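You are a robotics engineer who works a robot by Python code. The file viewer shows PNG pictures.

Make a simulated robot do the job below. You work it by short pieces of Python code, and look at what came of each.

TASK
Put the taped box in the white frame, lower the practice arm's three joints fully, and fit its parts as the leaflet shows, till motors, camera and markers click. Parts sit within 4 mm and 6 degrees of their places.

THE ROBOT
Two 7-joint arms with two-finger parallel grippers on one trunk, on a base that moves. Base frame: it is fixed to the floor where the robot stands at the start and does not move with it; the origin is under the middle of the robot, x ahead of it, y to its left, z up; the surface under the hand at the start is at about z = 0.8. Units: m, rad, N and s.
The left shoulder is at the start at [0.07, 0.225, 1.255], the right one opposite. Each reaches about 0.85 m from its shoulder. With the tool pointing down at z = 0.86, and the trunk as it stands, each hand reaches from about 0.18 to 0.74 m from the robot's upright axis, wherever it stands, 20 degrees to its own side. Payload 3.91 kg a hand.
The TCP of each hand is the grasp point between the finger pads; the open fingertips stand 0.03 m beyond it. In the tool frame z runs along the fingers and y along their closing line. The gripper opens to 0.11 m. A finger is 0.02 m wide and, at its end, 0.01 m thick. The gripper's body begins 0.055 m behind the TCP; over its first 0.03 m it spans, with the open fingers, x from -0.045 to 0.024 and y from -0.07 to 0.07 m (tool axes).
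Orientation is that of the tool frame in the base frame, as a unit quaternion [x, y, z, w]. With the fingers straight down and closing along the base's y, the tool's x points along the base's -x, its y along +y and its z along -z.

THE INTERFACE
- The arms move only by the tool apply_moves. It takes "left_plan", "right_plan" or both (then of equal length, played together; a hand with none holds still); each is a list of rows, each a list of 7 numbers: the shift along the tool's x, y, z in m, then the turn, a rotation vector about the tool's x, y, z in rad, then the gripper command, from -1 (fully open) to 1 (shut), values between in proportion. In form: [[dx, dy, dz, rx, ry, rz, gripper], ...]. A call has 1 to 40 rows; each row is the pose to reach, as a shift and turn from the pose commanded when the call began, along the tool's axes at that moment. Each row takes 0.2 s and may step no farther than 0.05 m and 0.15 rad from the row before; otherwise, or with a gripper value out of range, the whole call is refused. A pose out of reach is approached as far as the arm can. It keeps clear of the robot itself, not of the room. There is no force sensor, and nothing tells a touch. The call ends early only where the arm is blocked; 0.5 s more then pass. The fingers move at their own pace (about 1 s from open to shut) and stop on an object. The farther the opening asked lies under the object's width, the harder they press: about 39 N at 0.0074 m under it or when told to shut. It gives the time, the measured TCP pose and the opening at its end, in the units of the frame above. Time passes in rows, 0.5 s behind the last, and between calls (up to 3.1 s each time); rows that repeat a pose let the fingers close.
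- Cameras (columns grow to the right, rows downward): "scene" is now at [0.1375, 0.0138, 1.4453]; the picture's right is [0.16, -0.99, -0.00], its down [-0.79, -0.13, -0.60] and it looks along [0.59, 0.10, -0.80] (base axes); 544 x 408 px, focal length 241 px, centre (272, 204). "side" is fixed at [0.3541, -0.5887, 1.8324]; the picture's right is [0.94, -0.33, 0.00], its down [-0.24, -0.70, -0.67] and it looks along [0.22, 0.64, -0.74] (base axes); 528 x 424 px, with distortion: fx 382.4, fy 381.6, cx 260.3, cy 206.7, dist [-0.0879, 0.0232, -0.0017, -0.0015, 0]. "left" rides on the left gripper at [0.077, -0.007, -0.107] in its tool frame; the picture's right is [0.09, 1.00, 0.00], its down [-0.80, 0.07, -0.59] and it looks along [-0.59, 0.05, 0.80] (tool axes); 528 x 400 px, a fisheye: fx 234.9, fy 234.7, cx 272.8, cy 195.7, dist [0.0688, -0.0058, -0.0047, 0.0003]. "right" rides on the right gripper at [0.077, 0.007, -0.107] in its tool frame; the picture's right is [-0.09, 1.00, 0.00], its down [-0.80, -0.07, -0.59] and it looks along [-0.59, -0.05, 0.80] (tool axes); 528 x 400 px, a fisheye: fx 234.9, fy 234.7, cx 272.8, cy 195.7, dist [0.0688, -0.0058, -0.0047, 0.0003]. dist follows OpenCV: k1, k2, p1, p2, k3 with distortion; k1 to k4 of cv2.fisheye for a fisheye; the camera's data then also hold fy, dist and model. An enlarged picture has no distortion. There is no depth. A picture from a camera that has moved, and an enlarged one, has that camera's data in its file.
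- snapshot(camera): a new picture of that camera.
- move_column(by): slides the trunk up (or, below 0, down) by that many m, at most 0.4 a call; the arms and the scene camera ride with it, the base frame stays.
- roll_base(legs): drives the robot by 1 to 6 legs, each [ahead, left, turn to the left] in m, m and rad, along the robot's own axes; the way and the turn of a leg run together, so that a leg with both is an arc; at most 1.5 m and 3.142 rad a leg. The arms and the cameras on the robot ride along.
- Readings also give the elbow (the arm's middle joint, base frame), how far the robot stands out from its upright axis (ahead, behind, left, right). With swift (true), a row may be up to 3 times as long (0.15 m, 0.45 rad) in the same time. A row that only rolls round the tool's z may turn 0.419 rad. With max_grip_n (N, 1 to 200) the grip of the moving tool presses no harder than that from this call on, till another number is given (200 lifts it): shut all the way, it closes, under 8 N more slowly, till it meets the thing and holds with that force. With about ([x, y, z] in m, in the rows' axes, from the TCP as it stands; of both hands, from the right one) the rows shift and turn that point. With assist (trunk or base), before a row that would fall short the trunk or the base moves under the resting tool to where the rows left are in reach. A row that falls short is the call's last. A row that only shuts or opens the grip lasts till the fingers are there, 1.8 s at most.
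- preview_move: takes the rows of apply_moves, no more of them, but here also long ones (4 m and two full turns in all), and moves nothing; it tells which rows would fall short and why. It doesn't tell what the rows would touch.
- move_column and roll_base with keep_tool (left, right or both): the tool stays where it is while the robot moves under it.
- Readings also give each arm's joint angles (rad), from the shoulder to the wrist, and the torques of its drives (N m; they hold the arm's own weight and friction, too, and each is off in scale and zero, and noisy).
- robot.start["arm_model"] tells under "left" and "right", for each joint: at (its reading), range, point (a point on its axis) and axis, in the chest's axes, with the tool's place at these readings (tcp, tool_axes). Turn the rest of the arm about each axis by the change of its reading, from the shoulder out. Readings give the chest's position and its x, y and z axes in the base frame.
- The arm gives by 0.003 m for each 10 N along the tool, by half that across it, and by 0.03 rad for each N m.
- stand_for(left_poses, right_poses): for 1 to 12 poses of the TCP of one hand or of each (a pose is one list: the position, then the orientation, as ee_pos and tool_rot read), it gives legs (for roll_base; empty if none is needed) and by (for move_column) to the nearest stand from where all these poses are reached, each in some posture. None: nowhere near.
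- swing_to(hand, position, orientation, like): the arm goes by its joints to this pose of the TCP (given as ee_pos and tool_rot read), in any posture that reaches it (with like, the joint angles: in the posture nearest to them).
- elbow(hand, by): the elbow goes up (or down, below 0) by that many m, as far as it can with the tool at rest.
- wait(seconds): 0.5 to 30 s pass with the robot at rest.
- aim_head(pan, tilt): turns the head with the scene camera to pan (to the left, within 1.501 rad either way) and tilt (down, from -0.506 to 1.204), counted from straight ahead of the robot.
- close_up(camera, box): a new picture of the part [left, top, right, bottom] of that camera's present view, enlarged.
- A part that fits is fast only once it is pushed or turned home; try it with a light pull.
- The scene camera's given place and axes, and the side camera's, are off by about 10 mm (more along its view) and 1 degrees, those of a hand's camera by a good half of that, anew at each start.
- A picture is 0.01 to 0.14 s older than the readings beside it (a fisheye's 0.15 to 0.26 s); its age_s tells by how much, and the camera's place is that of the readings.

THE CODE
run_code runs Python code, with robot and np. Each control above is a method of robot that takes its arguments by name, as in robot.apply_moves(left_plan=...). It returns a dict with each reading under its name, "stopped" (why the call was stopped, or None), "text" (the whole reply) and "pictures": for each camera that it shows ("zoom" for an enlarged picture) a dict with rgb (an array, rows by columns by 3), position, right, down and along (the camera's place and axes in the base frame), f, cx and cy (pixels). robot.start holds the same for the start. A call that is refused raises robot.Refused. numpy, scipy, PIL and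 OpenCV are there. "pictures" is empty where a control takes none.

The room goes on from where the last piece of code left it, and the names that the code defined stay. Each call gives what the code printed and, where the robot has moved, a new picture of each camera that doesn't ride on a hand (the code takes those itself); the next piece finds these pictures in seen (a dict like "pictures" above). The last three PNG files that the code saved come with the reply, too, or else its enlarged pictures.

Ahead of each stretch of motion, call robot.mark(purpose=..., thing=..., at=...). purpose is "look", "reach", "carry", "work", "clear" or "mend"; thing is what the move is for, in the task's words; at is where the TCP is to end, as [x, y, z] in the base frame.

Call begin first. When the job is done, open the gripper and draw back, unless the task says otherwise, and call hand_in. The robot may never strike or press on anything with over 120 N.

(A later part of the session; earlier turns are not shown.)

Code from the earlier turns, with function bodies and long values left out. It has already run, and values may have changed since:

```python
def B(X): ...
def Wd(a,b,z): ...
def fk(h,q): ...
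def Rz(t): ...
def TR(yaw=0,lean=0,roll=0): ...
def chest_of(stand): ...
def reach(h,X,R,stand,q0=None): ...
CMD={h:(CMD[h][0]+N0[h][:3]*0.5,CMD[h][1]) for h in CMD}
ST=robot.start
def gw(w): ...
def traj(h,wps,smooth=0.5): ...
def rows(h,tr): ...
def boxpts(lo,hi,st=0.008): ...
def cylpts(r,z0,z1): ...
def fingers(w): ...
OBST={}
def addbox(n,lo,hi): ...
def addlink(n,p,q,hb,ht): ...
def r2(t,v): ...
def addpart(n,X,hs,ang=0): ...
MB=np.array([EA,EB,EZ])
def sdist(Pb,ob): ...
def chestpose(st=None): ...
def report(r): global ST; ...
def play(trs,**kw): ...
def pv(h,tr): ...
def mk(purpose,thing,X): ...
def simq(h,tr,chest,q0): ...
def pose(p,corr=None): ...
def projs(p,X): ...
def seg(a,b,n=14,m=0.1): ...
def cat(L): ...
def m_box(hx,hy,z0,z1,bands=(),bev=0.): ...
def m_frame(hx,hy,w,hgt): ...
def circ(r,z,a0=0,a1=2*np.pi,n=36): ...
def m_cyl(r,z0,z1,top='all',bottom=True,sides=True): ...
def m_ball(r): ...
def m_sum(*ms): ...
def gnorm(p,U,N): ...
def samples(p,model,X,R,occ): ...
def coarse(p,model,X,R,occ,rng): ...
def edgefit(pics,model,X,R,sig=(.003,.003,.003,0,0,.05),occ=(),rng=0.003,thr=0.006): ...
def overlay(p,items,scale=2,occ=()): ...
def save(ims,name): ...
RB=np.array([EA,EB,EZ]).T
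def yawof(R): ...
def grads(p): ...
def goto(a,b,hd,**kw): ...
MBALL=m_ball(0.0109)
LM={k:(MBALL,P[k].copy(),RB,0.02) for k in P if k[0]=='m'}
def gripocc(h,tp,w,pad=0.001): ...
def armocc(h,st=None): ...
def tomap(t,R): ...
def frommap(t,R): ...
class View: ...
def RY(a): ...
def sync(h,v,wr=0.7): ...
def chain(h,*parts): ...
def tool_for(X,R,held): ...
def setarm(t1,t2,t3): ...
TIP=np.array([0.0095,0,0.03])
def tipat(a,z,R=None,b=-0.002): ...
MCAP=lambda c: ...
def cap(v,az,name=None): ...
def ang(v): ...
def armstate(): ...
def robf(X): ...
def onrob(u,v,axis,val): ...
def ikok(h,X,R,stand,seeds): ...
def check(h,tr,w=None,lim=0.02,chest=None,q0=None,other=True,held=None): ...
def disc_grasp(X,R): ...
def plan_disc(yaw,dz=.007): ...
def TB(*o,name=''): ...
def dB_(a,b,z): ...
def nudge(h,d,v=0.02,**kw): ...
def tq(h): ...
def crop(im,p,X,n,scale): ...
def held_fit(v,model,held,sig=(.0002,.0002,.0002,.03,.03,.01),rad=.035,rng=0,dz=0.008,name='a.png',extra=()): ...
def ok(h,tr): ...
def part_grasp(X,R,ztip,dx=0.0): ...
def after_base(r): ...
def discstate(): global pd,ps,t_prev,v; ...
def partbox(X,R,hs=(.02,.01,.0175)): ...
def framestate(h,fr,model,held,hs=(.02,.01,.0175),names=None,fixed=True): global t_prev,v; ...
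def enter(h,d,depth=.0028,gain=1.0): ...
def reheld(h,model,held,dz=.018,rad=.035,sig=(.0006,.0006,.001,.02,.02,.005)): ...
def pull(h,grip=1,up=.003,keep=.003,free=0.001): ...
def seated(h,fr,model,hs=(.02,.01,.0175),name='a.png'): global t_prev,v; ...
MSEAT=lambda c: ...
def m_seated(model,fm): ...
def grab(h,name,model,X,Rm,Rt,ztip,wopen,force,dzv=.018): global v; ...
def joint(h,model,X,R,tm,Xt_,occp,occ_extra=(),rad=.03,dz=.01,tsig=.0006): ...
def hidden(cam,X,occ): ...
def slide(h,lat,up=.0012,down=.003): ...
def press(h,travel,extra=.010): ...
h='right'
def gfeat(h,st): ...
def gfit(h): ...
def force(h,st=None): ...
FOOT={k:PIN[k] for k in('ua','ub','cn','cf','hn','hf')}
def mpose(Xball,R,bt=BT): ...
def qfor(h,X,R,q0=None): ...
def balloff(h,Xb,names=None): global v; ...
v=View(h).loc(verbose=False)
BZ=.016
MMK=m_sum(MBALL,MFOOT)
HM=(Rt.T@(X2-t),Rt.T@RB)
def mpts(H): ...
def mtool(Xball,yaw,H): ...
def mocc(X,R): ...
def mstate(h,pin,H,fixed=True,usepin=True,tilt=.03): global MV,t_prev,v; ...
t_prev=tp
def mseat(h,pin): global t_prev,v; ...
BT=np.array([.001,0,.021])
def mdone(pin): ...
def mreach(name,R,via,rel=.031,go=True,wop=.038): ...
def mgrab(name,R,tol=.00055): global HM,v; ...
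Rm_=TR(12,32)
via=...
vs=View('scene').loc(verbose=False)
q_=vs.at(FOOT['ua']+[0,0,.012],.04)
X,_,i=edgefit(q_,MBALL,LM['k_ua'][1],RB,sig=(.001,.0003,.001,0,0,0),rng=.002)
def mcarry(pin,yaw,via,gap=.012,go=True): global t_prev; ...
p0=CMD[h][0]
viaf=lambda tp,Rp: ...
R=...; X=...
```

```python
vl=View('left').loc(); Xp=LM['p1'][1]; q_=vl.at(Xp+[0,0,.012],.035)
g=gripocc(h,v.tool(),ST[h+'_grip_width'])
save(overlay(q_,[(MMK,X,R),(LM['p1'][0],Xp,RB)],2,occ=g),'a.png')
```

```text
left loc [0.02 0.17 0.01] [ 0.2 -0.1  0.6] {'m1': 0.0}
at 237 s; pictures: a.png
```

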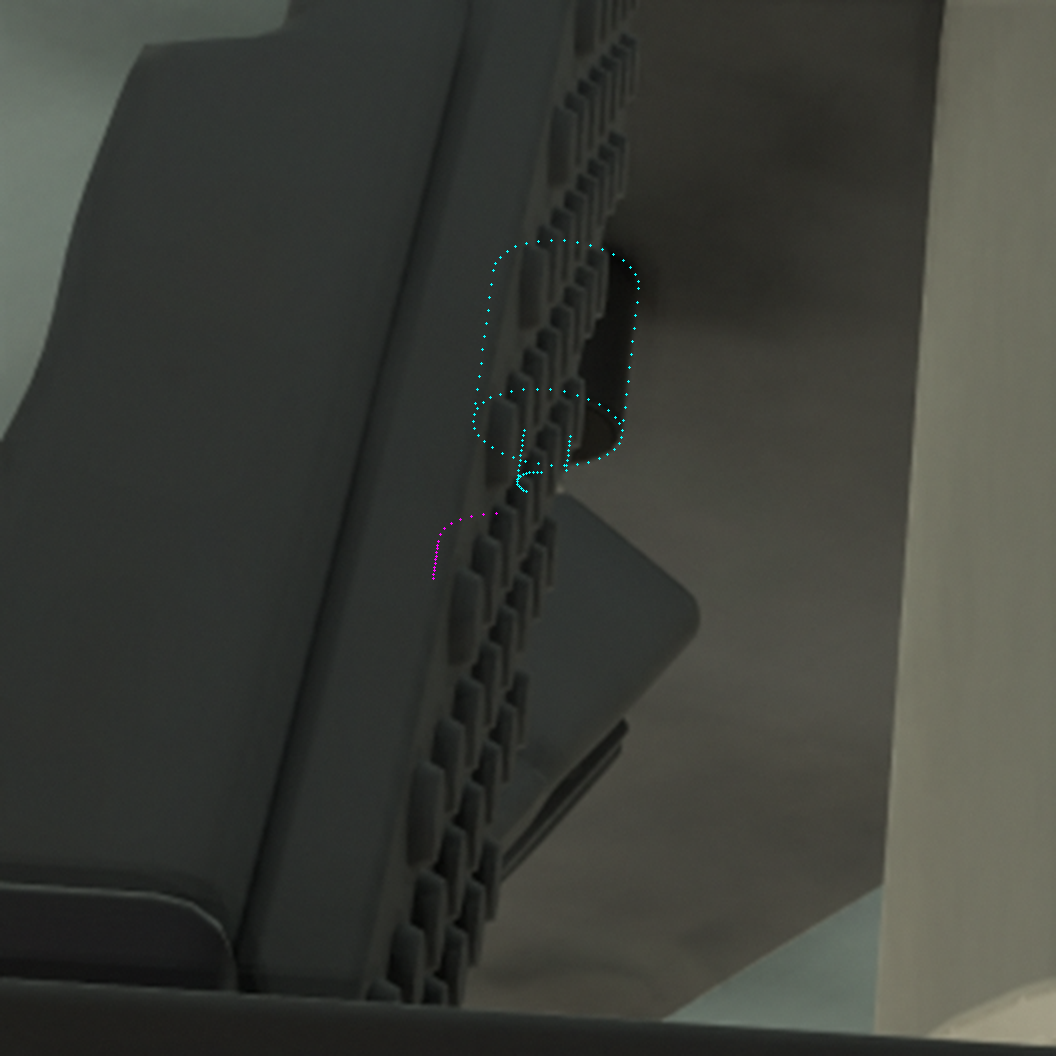

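```python
def m_marker(rb=.01095,rf=.00795,bz=BZ,bev=.0002):
    zi=-np.sqrt(rb*rb-rf*rf); mb=m_ball(rb)
    def f(c):
        Q,T=mb(c); k=Q[:,2]>zi+.0003; L=[(Q[k],T[k])]
        a=np.arctan2(c[1],c[0]); da=np.arccos(rf/np.hypot(c[0],c[1]))
        Q,T=circ(rf,zi,a-da,a+da,24); k=((c-Q)*Q).sum(1)>0.02*np.linalg.norm(c)*rb; L.append((Q[k],T[k]))
        L.append(circ(rf-bev,-bz+bev,a-da*.9,a+da*.9,20))
        for s in(1,-1): x,y=rf*np.cos(a+s*da),rf*np.sin(a+s*da); L.append(seg([x,y,-bz+.001],[x,y,zi-.002],12))
        return cat(L)
    return f
p=MV['p']; t,Rt=v.tool()
for bev in (0,.0002,.0004):
  for tl in (.001,.05):
    M2=m_marker(bev=bev); X2,R2,i=edgefit(p,M2,X,RB,sig=(.002,.002,.002,tl,tl,0),occ=v.occ(),rng=0)
    print(bev,tl,'in tool',(Rt.T@(X2-t)*1000).round(2),'ball',(MB@(X2-Xp-[0,0,BZ])*1000).round(2),np.degrees(RB.T@R2[:,2])[:2].round(1),i['inl'],i['sd'][:3])
for sg in ((.001,.001,.0001),(.002,.002,.002)):
    Xq,_,j=edgefit(p,LM['p1'][0],Xp,RB,sig=sg+(0,0,0),occ=v.occ()+mocc(X,R),rng=0); print('post',(MB@(Xq-Xp)*1000).round(2),j)
M2=m_marker(); X2,R2,i=edgefit(p,M2,X,RB,sig=(.002,.002,.002,.01,.01,0),occ=v.occ(),rng=0); save(overlay(p,[(M2,X2,R2),(LM['p1'][0],Xq,RB)],2,occ=v.occ()),'a.png')
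```

```text
0 0.001 in tool [ 1.93 -0.14 19.37] ball [ 2.74 -0.54 13.92] [-0.  0.] 0.99 [0.31 0.17 0.21]
0 0.05 in tool [ 1.89 -0.11 19.44] ball [ 2.7  -0.48 13.88] [-0.3  0.6] 0.99 [0.33 0.19 0.22]
0.0002 0.001 in tool [ 1.88 -0.14 19.43] ball [ 2.73 -0.47 13.89] [-0.  0.] 0.8 [0.36 0.2  0.22]
0.0002 0.05 in tool [ 2.09 -0.1  19.16] ball [ 2.76 -0.79 14.01] [-0.7  2.3] 0.88 [0.34 0.19 0.22]
0.0004 0.001 in tool [ 1.81 -0.15 19.54] ball [ 2.71 -0.35 13.84] [-0. -0.] 0.75 [0.37 0.2  0.23]
0.0004 0.05 in tool [ 2.1  -0.08 19.15] ball [ 2.75 -0.8  14.02] [-0.7  2.3] 0.77 [0.38 0.21 0.23]
post [-0.2  -0.58 -0.01] {'inl': 0.76, 'n': 103, 'sd': array([0.13, 0.08, 0.1 , 0.  , 0.  , 0.  ])}
post [-0.32  0.   -0.47] {'inl': 0.77, 'n': 105, 'sd': array([0.46, 0.25, 0.43, 0.  , 0.  , 0.  ])}
at 237 s; pictures: a.png
```

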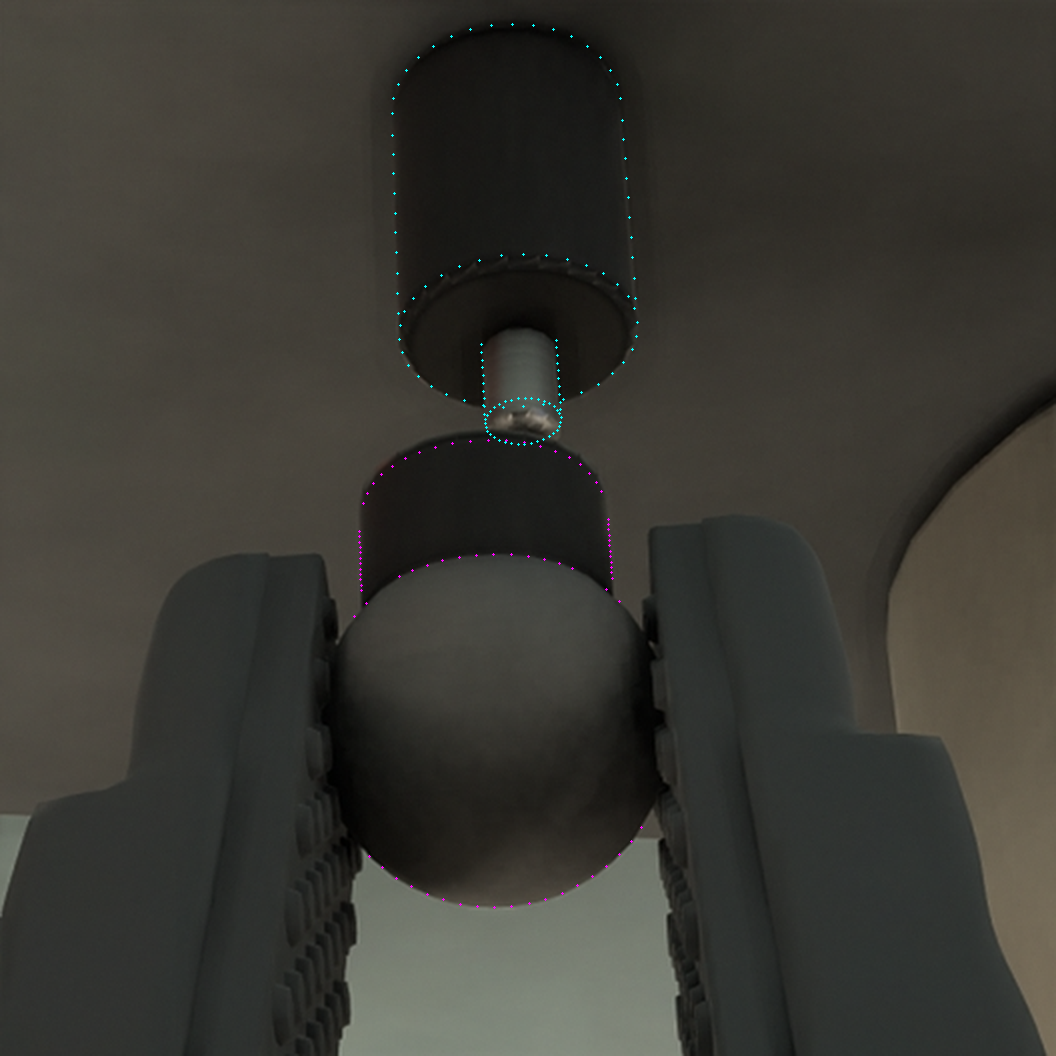

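```python
MMK=m_marker(bev=0); X2,R2,i=edgefit(p,MMK,X,RB,sig=(.002,.002,.002,.001,.001,0),occ=v.occ(),rng=0); HM=(Rt.T@(X2-t),Rt.T@RB)
p0=CMD[h][0]
play({h:chain(h,[(p0+dB_(-.0028,.0001,-.003),None,None,.012),(p0+dB_(-.0028,.0001,-.005),None,None,.01)])})
X,R,d=mstate(h,'p1',HM,fixed=False)
```

```text
t=238.6 stop=None
 left bench[-0.5387 -0.1297  0.9712] err_mm[1.3 0.3 1.2] rot_mrad[ 1.  5. -0.] w=0.0404
 right bench[-0.2997 -0.0524  0.8681] err_mm[ 1.  -0.  -0.8] rot_mrad[-3. -4. -4.] w=0.0192
right loc [ 1.3  -0.68  0.63] [ 0.  -1.7 -1.3] {'p2': 0.03, 'redp': 0.03}
moved [-3.21 -0.02 -6.7 ] tool-cmd [ 2.4 -1.1  0.5] F [-1.9 -0.5  0.2]
slip [ 0.    0.06 -0.1 ] tilt [-0.2  0.2] 0.99 pin seen-map [-0.04 -0.68 -0.04] 0.82 62
HAND foot-pinbase(map) [-0.37 -0.59  7.1 ]  ball [-0.43 -0.54  7.1 ]
at 239 s; pictures: scene, side, a.png
```

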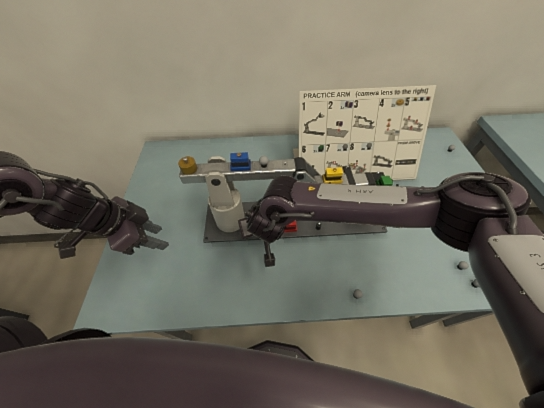

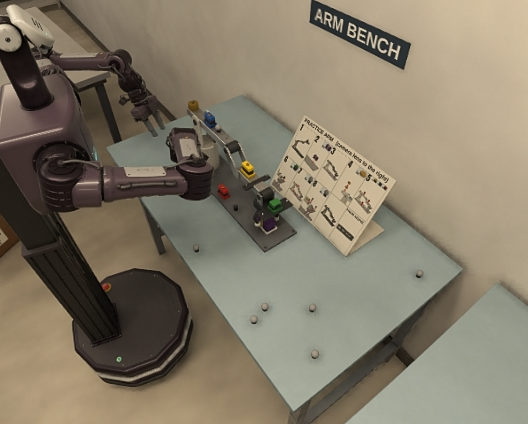

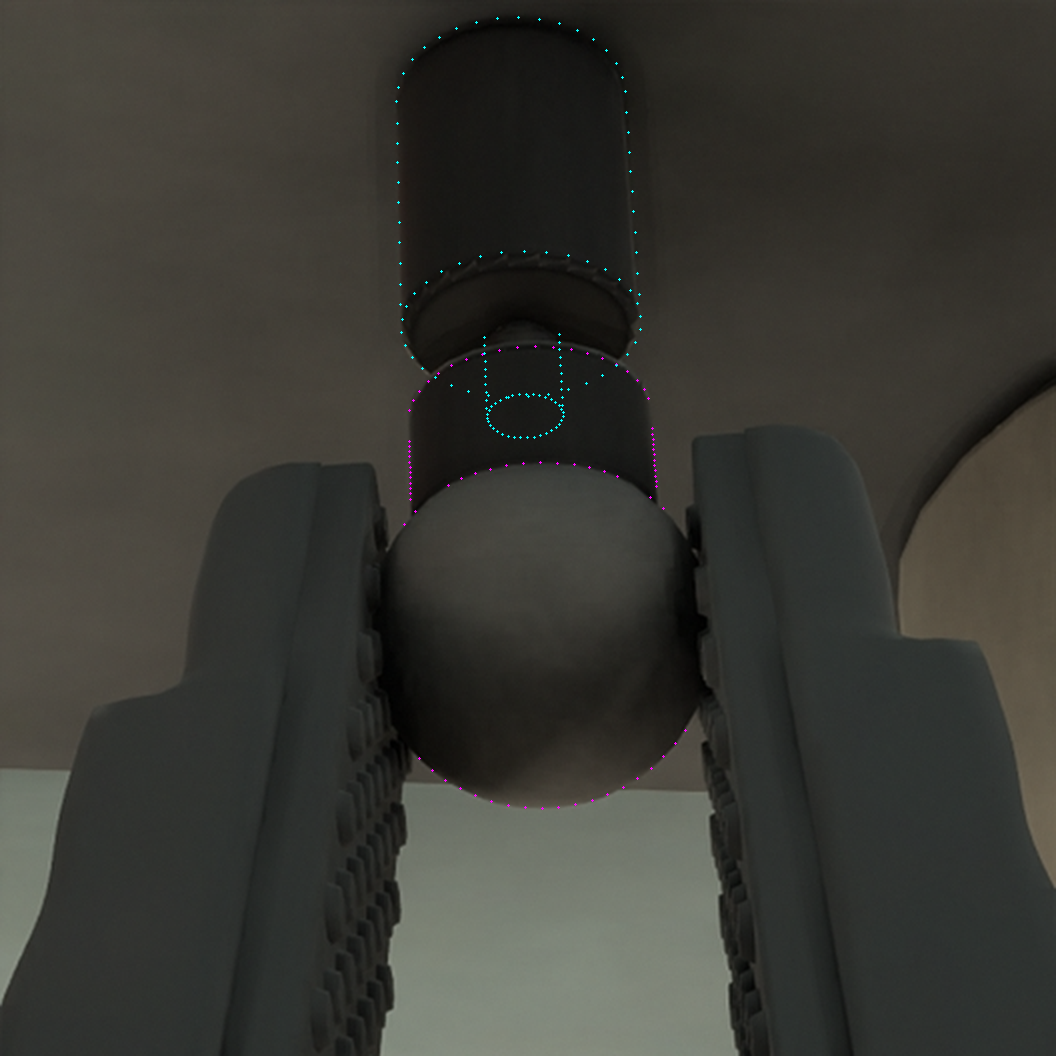

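```python
nudge(h,(.0003,.0002,-.003),.008)
X,R,d=mstate(h,'p1',HM,fixed=False)
```

```text
t=239.9 stop=None
 left bench[-0.5391 -0.1297  0.9711] err_mm[0.9 0.3 1.1] rot_mrad[ 1.  5. -0.] w=0.0404
 right bench[-0.2989 -0.0521  0.8665] err_mm[1.5 0.  0.6] rot_mrad[-3. -2. -3.] w=0.0192
right loc [ 1.13 -0.65  1.11] [ 0.3 -2.6 -0.7] {'p2': 0.08, 'redp': 0.06}
moved [-0.25  0.09 -2.81] tool-cmd [ 1.8 -1.2  0.7] F [-1.4 -0.4  0.1]
slip [ 0.01  0.06 -0.08] tilt [-0.3  0.6] 0.8 pin seen-map [-0.16 -0.67 -0.03] 0.87 57
HAND foot-pinbase(map) [-0.57 -0.61  4.31]  ball [-0.66 -0.45  4.31]
at 240 s; pictures: scene, side, a.png
```

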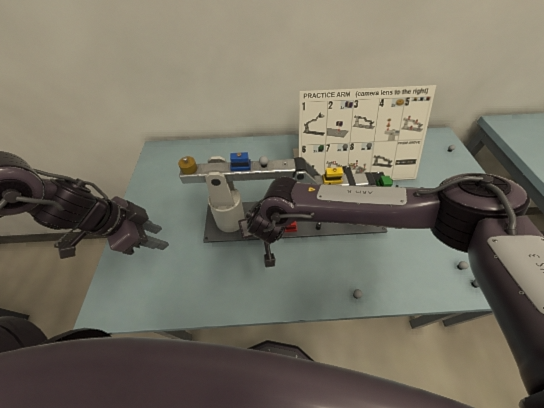

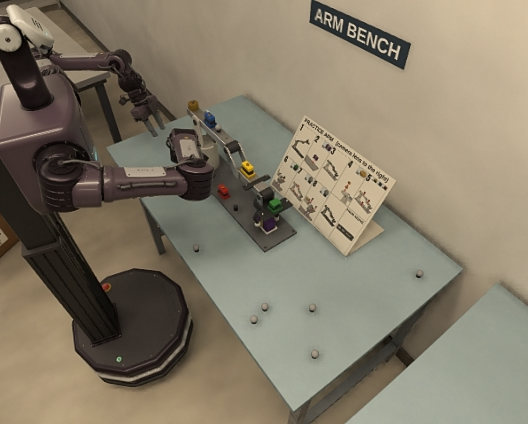

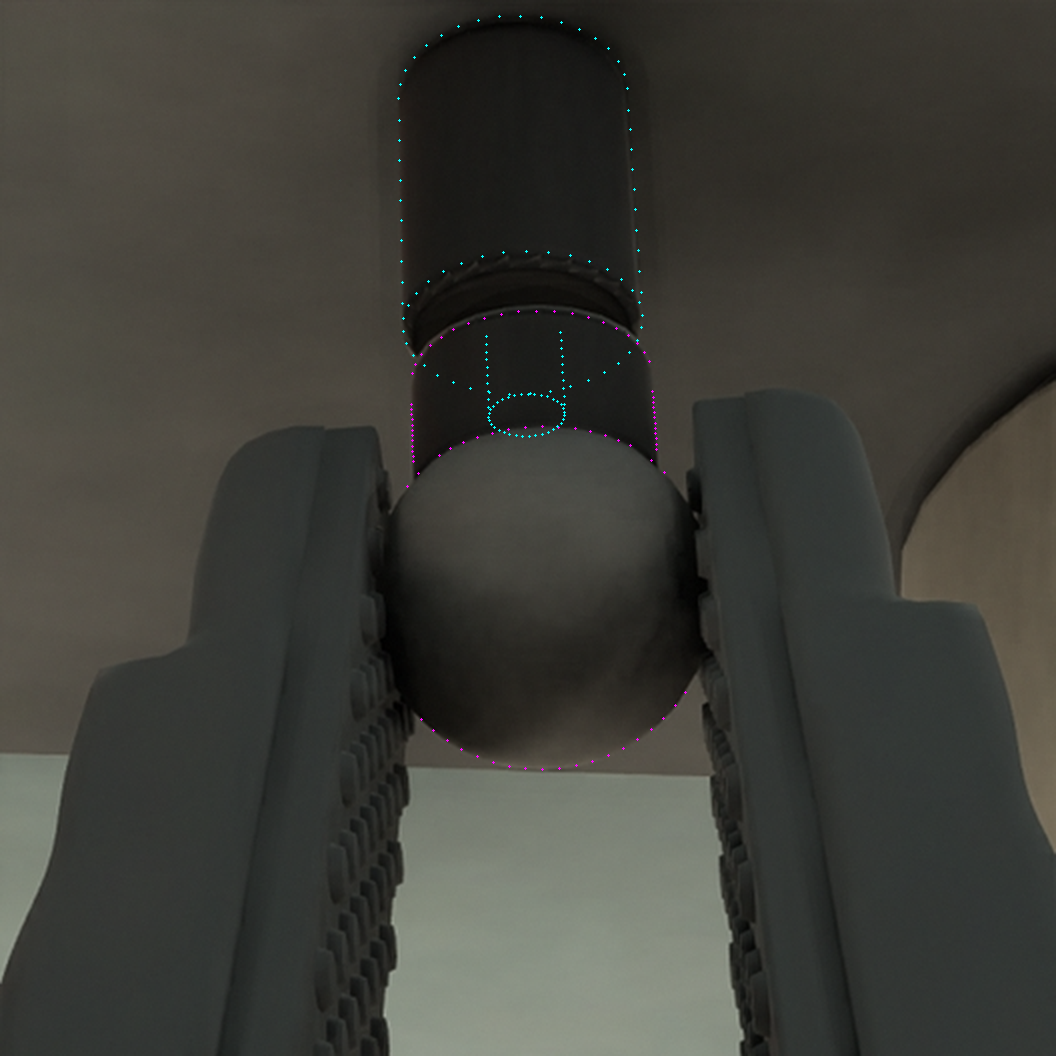

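```python
def mpress(pin,travel,lat=(0,0),extra=.009,up=.0037,fixed=False):
    global X,R,d
    mk('work','marker',CMD[h][0]-[0,0,travel]); p0,R0=CMD[h]; u=np.r_[R0[:2,2],0]*R0[2,2]*-1*extra*0.45*.4; l=dB_(lat[0],lat[1],0)
    play({h:chain(h,[(p0+l-[0,0,travel],None,None,.015),(p0+l-[0,0,travel+extra]+u,None,None,.014)])})
    X,R,d=mstate(h,pin,HM,fixed=fixed,usepin=False)
    if abs(d[2])>.001 or force(h)[2]>-14: print('NOT HOME?'); return
    pull(h,grip=1,up=up,keep=.002,free=.001); mseat(h,pin)
mpress('p1',.0043,lat=(.0003,0))
```

```text
t=241.6 stop=None
 left bench[-0.5393 -0.1306  0.9714] err_mm[ 0.7 -0.6  1.4] rot_mrad[ 1.  2. -1.] w=0.0404
 right bench[-0.2989 -0.0535  0.8637] err_mm[ 1.4 -2.1 11.1] rot_mrad[10.  2. -2.] w=0.0192
right loc [ 1.38 -0.6   0.73] [ 0.3 -0.9 -2. ] {'p2': 0.04, 'redp': 0.04}
moved [ 0.42 -0.85 -2.98] tool-cmd [ 2.1 -2.7 11. ] F [ -6.5   4.4 -24.6]
slip [ 0.05  0.07 -0.13] tilt [-0.3  0.6] 0.89 pin seen-map [0. 0. 0.] 0 0
HAND foot-pinbase(map) [-0.19 -1.24  1.4 ]  ball [-0.29 -1.07  1.4 ]
NOT HOME?
at 242 s; pictures: scene, side, a.png
```

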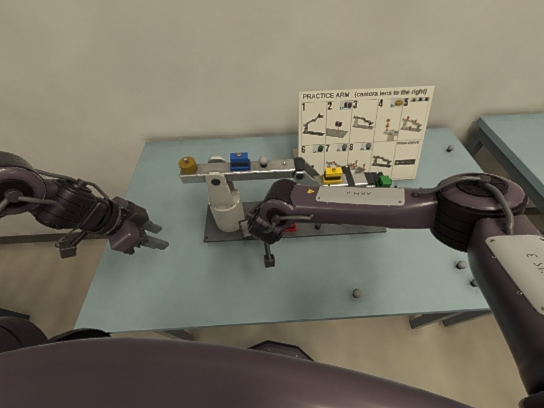

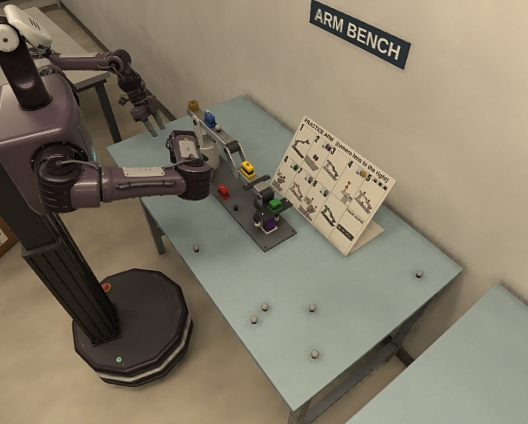

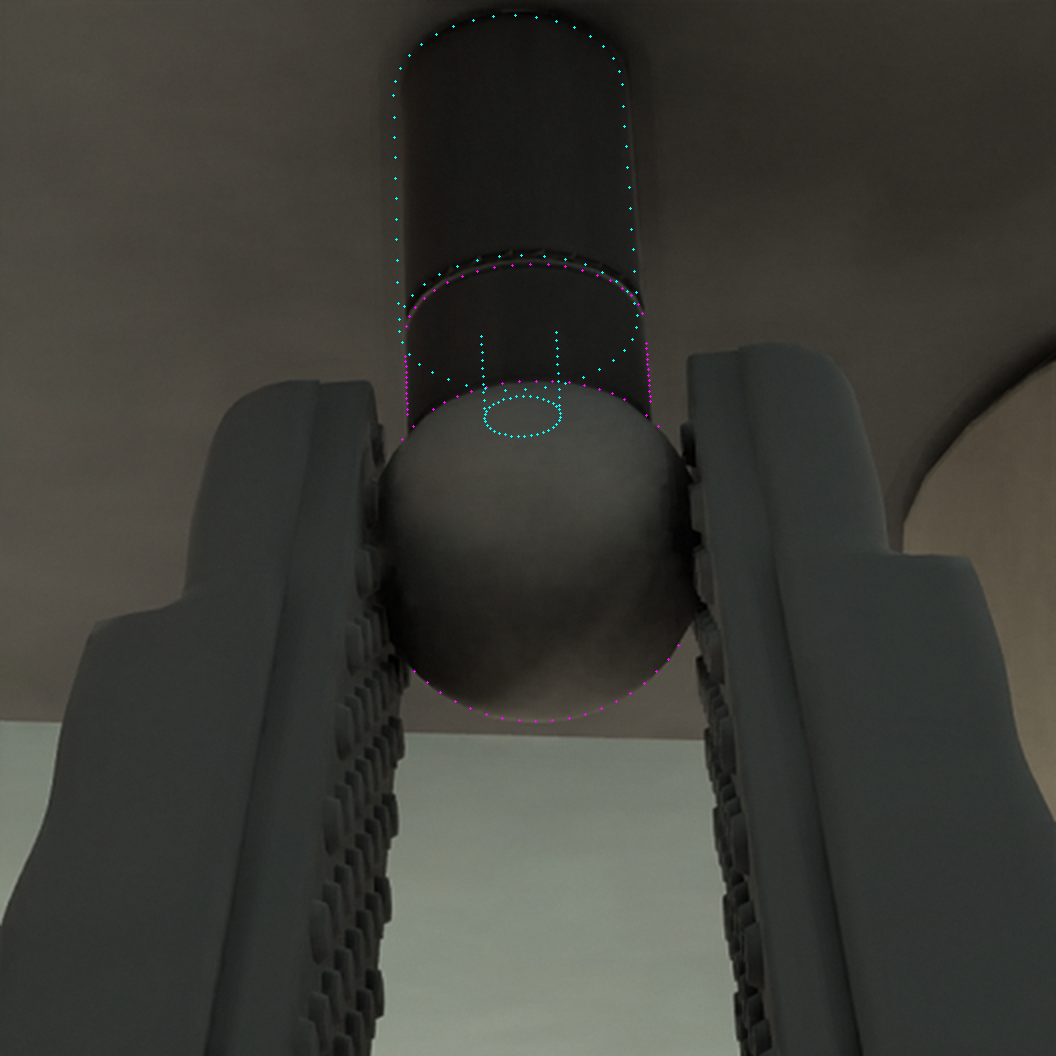

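```python
q_=v.at(LM['p1'][1]+dB_(0,-.004,0),.013)
im=np.clip((q_['rgb']/255.)**.55*255*1.3,0,255).astype(np.uint8)
import cv2; from PIL import Image
Image.fromarray(cv2.resize(im,None,fx=2,fy=2,interpolation=cv2.INTER_CUBIC)).save('a.png')
Q=LM['p1'][0](np.array([0,-.1,.1]))[0]; print(np.unique(Q[:,2].round(4))[[0,-1]], B(LM['p1'][1]),B(LM['p2'][1]))
```

```text
[-0.019  0.007] [-0.2997 -0.0443  0.8288] [-0.1199 -0.0446  0.829 ]
at 242 s; pictures: a.png
```

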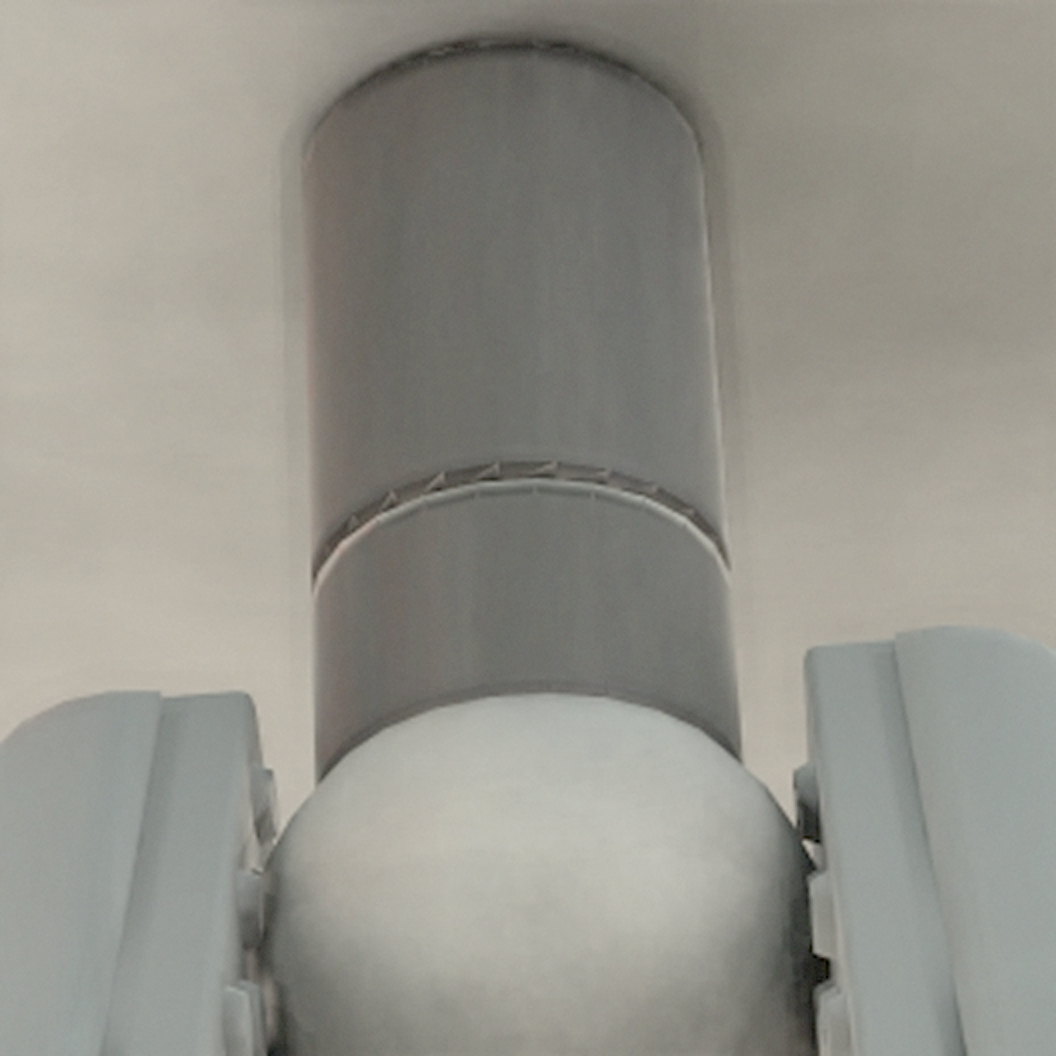

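```python
FOOT['p1']=FOOT['p1']+[0,0,.001]; FOOT['p2']=FOOT['p2']+[0,0,.0008]
pull(h,grip=1,up=.0037,keep=.002,free=.001); X,R=mseat(h,'p1')
```

```text
t=242.6 stop=None
 left bench[-0.5391 -0.1289  0.9714] err_mm[0.9 1.1 1.4] rot_mrad[1. 2. 1.] w=0.0404
 right bench[-0.2987 -0.0534  0.8637] err_mm[ 0.3 -0.3  3.1] rot_mrad[4. 3. 2.] w=0.0192
t=245.0 stop=None
 left bench[-0.5388 -0.1288  0.9716] err_mm[1.2 1.2 1.6] rot_mrad[1. 2. 1.] w=0.0404
 right bench[-0.2988 -0.0531  0.8649] err_mm[ 0.3 -0.  -1.4] rot_mrad[-3.  2. -0.] w=0.0207
hand moved [0.33 0.43 0.33] tool-cmd [ 1.2 -0.7 -2.4] F [-1.4 -2.   5.5] w 0.0207
marker moved [0.18 0.12 0.25] ball-seat [-0.11 -0.94  1.65] 0.88 in tool [ 1.95 -0.08 19.47]
at 245 s; pictures: scene, side, a.png
```

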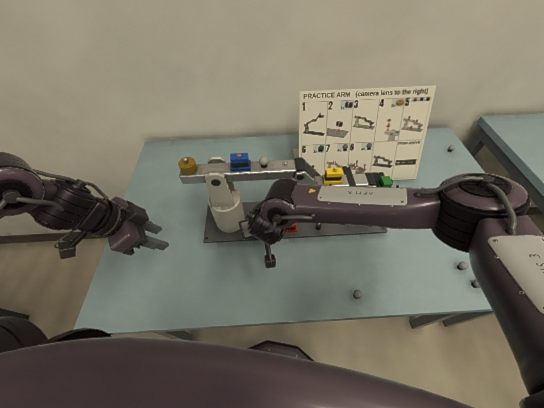

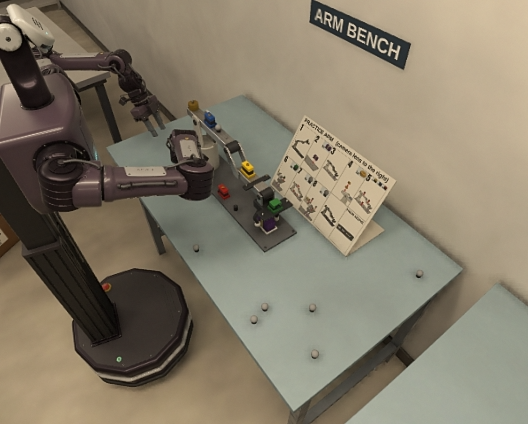

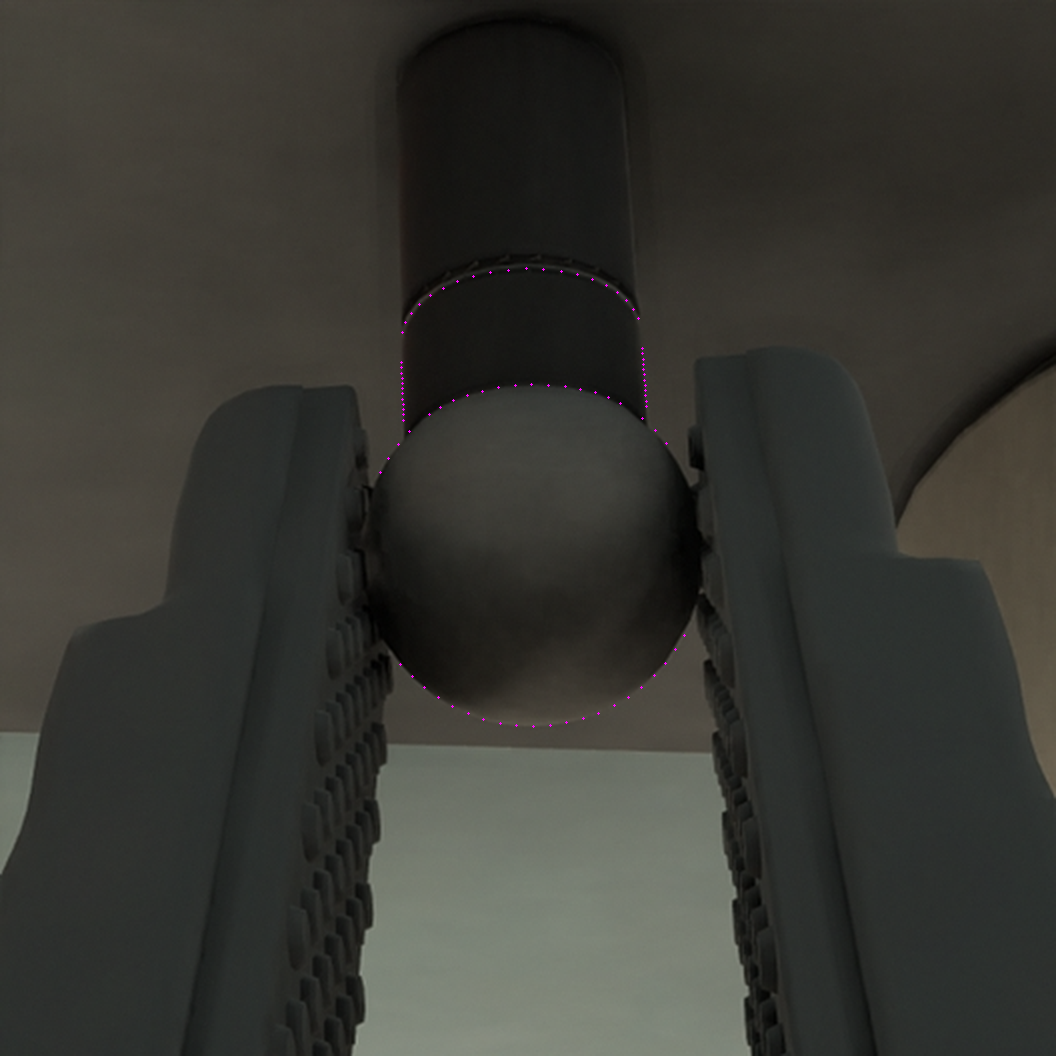

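```python
FOOT['p1']=FOOT['p1']+dB_(0,-.0005,0); mdone('p1')
p0,R0=CMD[h]; Rm_=TR(0,32)
via=[(p0-R0[:,2]*.05,None,None,.12),(Wd(-.19,-.17,.915),TR(6,32),None,.22)]
mreach('m1',Rm_,via,go=False)
```

```text
right 15 rows; ik err 0.0001 q [ 1.33  1.18 -2.3   2.37 -0.1  -0.96  1.73] {'fing-pedestal': (0.0116, 0), 'fing-post-0.3': (0.0055, 0), 'fing-k_p1': (0.0023, 1), 'fing-m1': (0.009, 14)}
every row is in reach
at 245 s; pictures: scene, side
```

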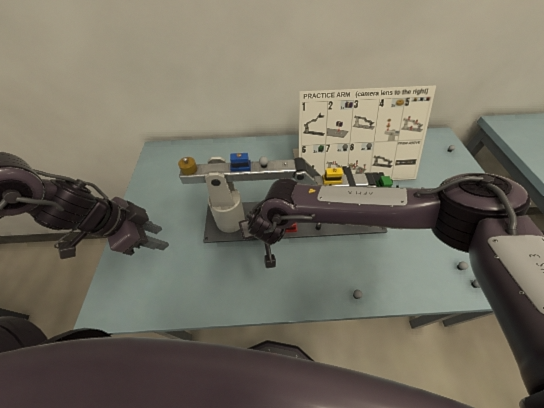

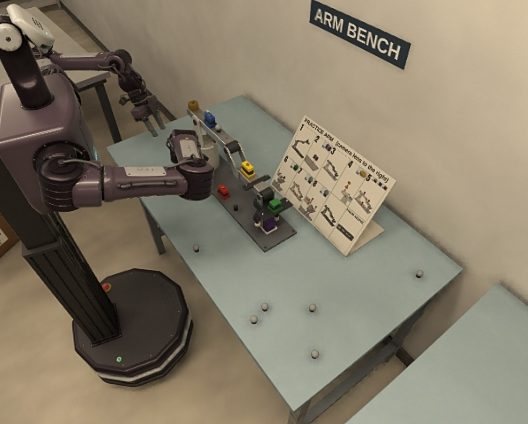

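```python
def balloff(h,Xb,names=None):
    global v
    v=View(h).loc(names=names,verbose=False); p=v.at(Xb-[0,0,.004],.03)
    X,_,i=edgefit(p,MBALL,Xb,RB,sig=(.002,.002,.0003,0,0,0),occ=v.occ(),rng=.003)
    X,_,i=edgefit(p,MMK,X,RB,sig=(.002,.002,.0006,0,0,0),occ=v.occ(),rng=0); t,Rt=v.tool()
    print('ball in tool',(Rt.T@(X-t)*1000).round(2),'vs map',(MB@(X-Xb)*1000).round(2),i['inl'],'tip z',round(B(t+Rt@TIP)[2],4)); return X,p
def mgrab(name,R,tol=.00055):
    global v,HM
    others=[n for n in LM if n!=name]; Xb=LM[name][1]
    X,p=balloff(h,Xb,others); assert np.linalg.norm(X-Xb)<.005; lag=v.tool()[0]-CMD[h][0]; sync(h,v,.2); g=mpose(X,R,BT)+[0,0,.0003+max(0,lag[2])*.6]
    play({h:chain(h,[(g+[0,0,.008],R,gw(.031),.05),(g,None,None,.03)])})
    for k in range(2):
        X,p=balloff(h,X,others); t,Rt=v.tool(); e=Rt.T@(X-t)-BT
        if abs(e[1])<tol: break
        play({h:chain(h,[(CMD[h][0]+Rt[:,1]*e[1]*.9,None,None,.005)])})
    else: X,p=balloff(h,X,others); t,Rt=v.tool(); e=Rt.T@(X-t)-BT; assert abs(e[1])<.0008
    assert np.abs(e).max()<.003
    _,R0,i0=edgefit(p,MMK,X,RB,sig=(.001,.001,.0002,.1,.1,0),occ=v.occ(),rng=0); hb=Rt.T@(X-t)
    play({h:chain(h,1.0)},max_grip_n=60); LM.pop(name); OBST.pop(name)
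    v=View(h).loc(verbose=False); t,Rt=v.tool(); X=t+Rt@np.array([hb[0],-.0001,hb[2]]); p=v.at(X-[0,0,.004],.03)
    X2,R2,i=edgefit(p,MMK,X,RB,sig=(.0004,.0004,.0004,.1,.1,0),occ=v.occ(),rng=0)
    print('tilt',np.degrees(RB.T@R0[:,2])[:2].round(1),'->',np.degrees(RB.T@R2[:,2])[:2].round(1),i0['inl'],i['inl'],'in tool',(Rt.T@(X2-t)*1000).round(2))
    save(overlay(p,[(MMK,X2,R2)],1,occ=v.occ()),'a.png'); sync(h,v,.2); HM=(Rt.T@(X2-t),Rt.T@RB); return R2@R0.T
if mreach('m1',Rm_,via): Rrel=mgrab('m1',Rm_)
```

```text
right 15 rows; ik err 0.0001 q [ 1.33  1.18 -2.3   2.37 -0.1  -0.96  1.73] {'fing-pedestal': (0.0116, 0), 'fing-post-0.3': (0.0055, 0), 'fing-k_p1': (0.0023, 1), 'fing-m1': (0.009, 14)}
every row is in reach
t=245.9 stop=None
 left bench[-0.5391 -0.129   0.9714] err_mm[0.9 1.  1.4] rot_mrad[1. 2. 1.] w=0.0404
 right bench[-0.2997 -0.0536  0.8646] err_mm[-0.7 -0.6 -1.7] rot_mrad[-5. -1.  1.] w=0.0306
t=249.9 stop=None
 left bench[-0.5385 -0.1295  0.9715] err_mm[1.5 0.5 1.5] rot_mrad[1. 2. 1.] w=0.0404
 right bench[-0.05   -0.2581  0.8566] err_mm[ 1.4 -0.7  0.5] rot_mrad[1. 2. 4.] w=0.0379
ball in tool [11.48  0.94 40.28] vs map [ 0.05  0.68 -0.02] 0.73 tip z 0.8255
sync right [ 1.18 -0.7  -0.14] [1.2 3.9 2.9]
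t=251.5 stop=None
 left bench[-0.5385 -0.1295  0.9715] err_mm[1.5 0.5 1.5] rot_mrad[1. 2. 1.] w=0.0404
 right bench[-0.052  -0.2553  0.8337] err_mm[-0.7  1.4 -0.7] rot_mrad[-1.  3.  4.] w=0.0317
ball in tool [ 2.33 -0.55 20.59] vs map [-0.46 -0.34 -0.37] 0.77 tip z 0.8036
t=252.2 stop=None
 left bench[-0.5385 -0.1295  0.9715] err_mm[1.5 0.5 1.5] rot_mrad[1. 2. 1.] w=0.0404
 right bench[-0.0516 -0.2558  0.8337] err_mm[-0.8  0.9 -0.7] rot_mrad[-1.  1.  3.] w=0.0317
ball in tool [ 2.37 -1.27 19.93] vs map [-0.04 -0.3   0.46] 0.76 tip z 0.8035
t=253.1 stop=None
 left bench[-0.5385 -0.1295  0.9715] err_mm[1.5 0.5 1.5] rot_mrad[1. 2. 1.] w=0.0404
 right bench[-0.0509 -0.2553  0.834 ] err_mm[-1.3  1.4 -0.4] rot_mrad[-1.  3.  4.] w=0.0317
ball in tool [ 1.68  0.33 20.53] vs map [ 1.07  0.87 -0.28] 0.78 tip z 0.8034
t=254.1 stop=None
 left bench[-0.5385 -0.1295  0.9715] err_mm[1.5 0.5 1.5] rot_mrad[1. 2. 1.] w=0.0404
 right bench[-0.0511 -0.2552  0.8337] err_mm[-1.4  1.6 -0.7] rot_mrad[-3.  5.  5.] w=0.0194
tilt [1.4 1.8] -> [-0.4 -1. ] 0.89 0.81 in tool [ 2.73 -0.11 20.83]
sync right [-0.5   1.89 -0.01] [-2.2  3.3  2.7]
at 254 s; pictures: scene, side, a.png
```

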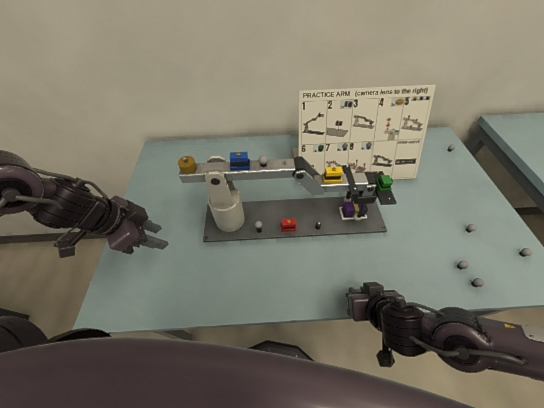

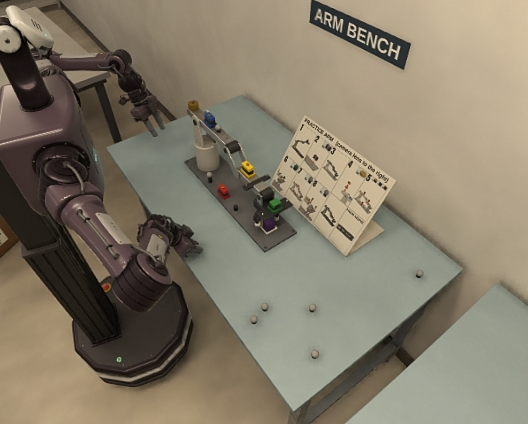

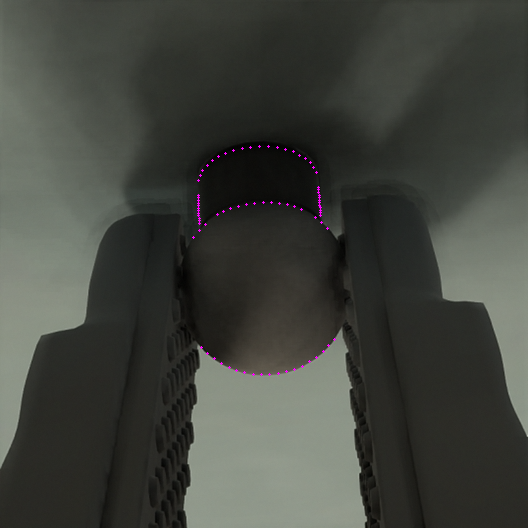

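```python
mgrab.__defaults__=(.0009,)
p0=CMD[h][0]
viaf=lambda tp,Rp:[(p0+dB_(-.003,0.005,.03),None,None,.12),(tp+dB_(.012,-.07,.008),Rp,None,.2),(tp+dB_(.001,-.012,.012),None,None,.14)]
def refit(pin):
    "depth from sizes: marker and target in the same hand picture"
    global HM,X,R
    p=MV['p']; t,Rt=v.tool(); X2,R2,i=edgefit(p,MMK,MV['X'],RB,sig=(.001,.001,.001,.015,.015,0),occ=v.occ(),rng=0)
    print('refit in tool',(Rt.T@(X2-t)*1000).round(2),'ball-seat',(MB@(X2-FOOT[pin]-[0,0,BZ])*1000).round(2),np.degrees(RB.T@R2[:,2])[:2].round(1),i['inl'])
    return (Rt.T@(X2-t),Rt.T@R2)
if mcarry('p2',0,viaf): X,R,d=mstate(h,'p2',HM); H2=refit('p2')
```

```text
right 13 rows; ik err 0.0001 q [ 1.25  0.6  -1.68  1.79 -0.9  -0.73  2.28] {'fing-table': (0.0076, 0), 'held-table': (0.0033, 0), 'held-post-0.12': (0.0048, 12), 'fing-post-0.12': (0.0093, 12)}
every row is in reach
t=257.0 stop=None
 left bench[-0.5389 -0.1294  0.9713] err_mm[1.1 0.6 1.3] rot_mrad[1. 2. 1.] w=0.0404
 right bench[-0.1196 -0.0546  0.8783] err_mm[ 0.4 -1.3  1.4] rot_mrad[ 1. -1.  4.] w=0.0193
right loc [-1.13  0.8   0.74] [ 0.5 -1.7 -2.4] {'m8': 0.11, 'hn': 0.27, 'redp': 0.29, 'k_p1': 0.43}
moved [-1.14 -0.69  1.5 ] tool-cmd [-1.1 -0.7  1.5] F [-0.3 -0.1 -0. ]
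slip [-0.01 -0.22 -0.01] tilt [-0.1  0.6] 0.91 pin seen-map [-0.62  0.38  0.  ] 0.77 101
HAND foot-pinbase(map) [-1.09 -1.05 14.3 ]  ball [-1.13 -0.89 14.3 ]
refit in tool [ 3.18 -0.11 20.22] ball-seat [-1.12 -1.38 13.79] [-0.   0.3] 0.98
at 257 s; pictures: scene, side, a.png, b.png
```

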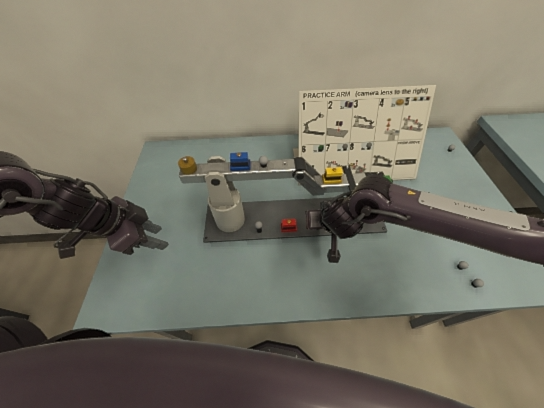

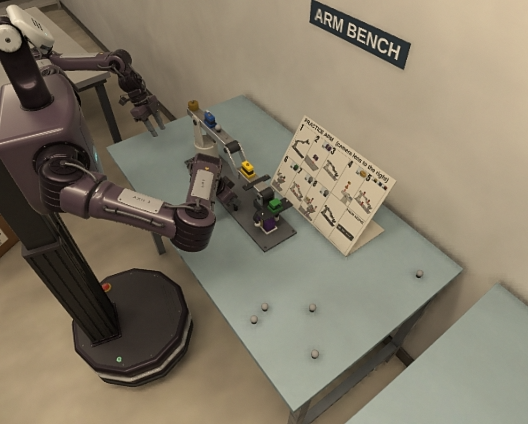

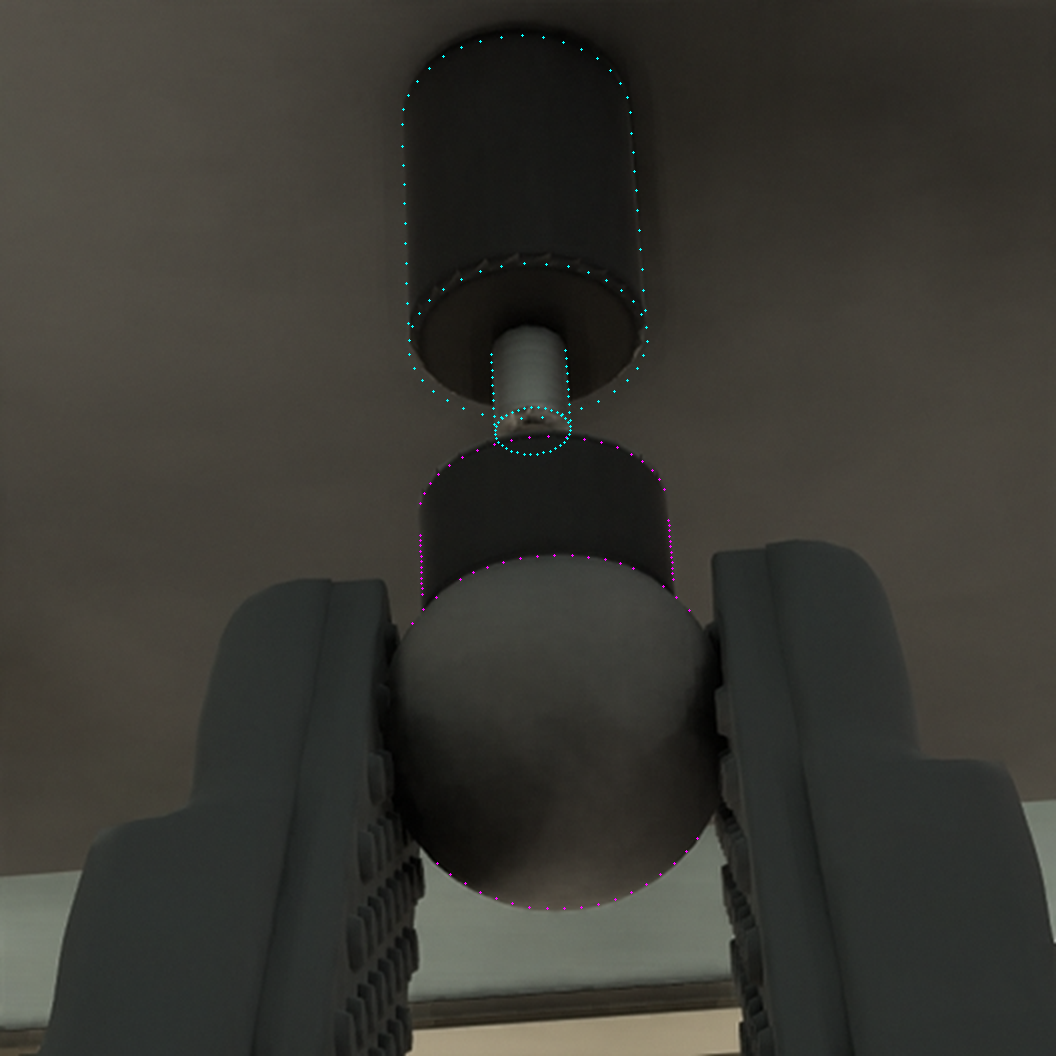

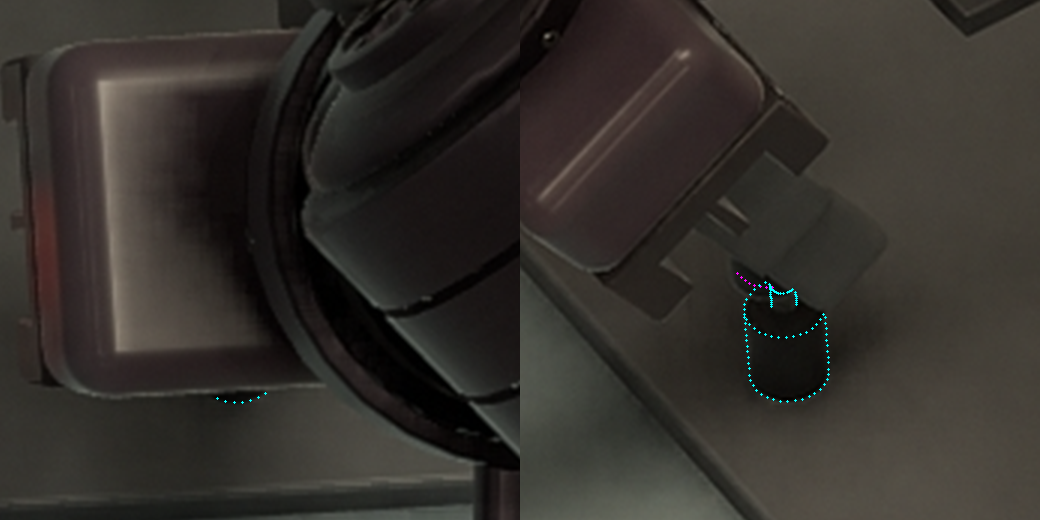

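```python
def m_post2():
    def f(c):
        a=np.arctan2(c[1],c[0]); D=np.hypot(c[0],c[1]); da=np.arccos(.008/D); dp=np.arccos(.0025/D); L=[]
        L.append(circ(.0076,-.0001,a+da+.15,a+np.pi-.45,10)); L.append(circ(.0076,-.0001,a+np.pi+.45,a+2*np.pi-da-.15,10))
        L.append(circ(.0025,0,a-dp*.8,a+dp*.8,10))
        for s in(1,-1):
            x,y=.008*np.cos(a+s*da),.008*np.sin(a+s*da); L.append(seg([x,y,-.018],[x,y,-.002],16))
            x,y=.0025*np.cos(a+s*dp),.0025*np.sin(a+s*dp); L.append(seg([x,y,.001],[x,y,.0055],8))
        return cat(L)
    return f
MP2=m_post2(); p=MV['p']; Xp=FOOT['p2']; t,Rt=v.tool(); Xm=t+Rt@H2[0]
for sg in((.001,.001,.0002),(.002,.002,.002)):
    Xq,_,j=edgefit(p,MP2,Xp,RB,sig=sg+(0,0,0),occ=v.occ()+mocc(Xm,RB),rng=0); print('post',(MB@(Xq-Xp)*1000).round(2),j,'rel',(MB@(Xm-Xq-[0,0,BZ])*1000).round(2))
save(overlay(p,[(MMK,Xm,RB),(MP2,Xq,RB)],2,occ=v.occ()),'a.png')
def bright(q_,gam=.55,k=1.3): q2=dict(q_); q2['rgb']=np.clip((q_['rgb']/255.)**gam*255*k,0,255).astype(np.uint8); return q2
q_=MV['pics'][1]; Xs,_,j=edgefit(q_,MP2,Xp,RB,sig=(.001,.001,.0002,0,0,0),occ=gripocc(h,(t,Rt),.02)+mocc(Xm,RB),rng=0); print('side post',(MB@(Xs-Xp)*1000).round(2),j['inl'])
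save(crop(overlay(bright(q_),[(MMK,Xm-Xq+Xs,RB),(MP2,Xs,RB)],6),q_,Xp+[0,0,.008],300,6),'b.png')
```

```text
post [-0.68  0.22 -0.06] {'inl': 0.76, 'n': 65, 'sd': array([0.26, 0.08, 0.19, 0.  , 0.  , 0.  ])} rel [-0.44 -1.59 13.85]
post [-0.59  1.74 -1.31] {'inl': 0.72, 'n': 64, 'sd': array([0.79, 0.2 , 0.66, 0.  , 0.  , 0.  ])} rel [-0.53 -3.11 15.1 ]
side post [-0.34  0.43  0.02] 0.81
at 257 s; pictures: a.png, b.png
```

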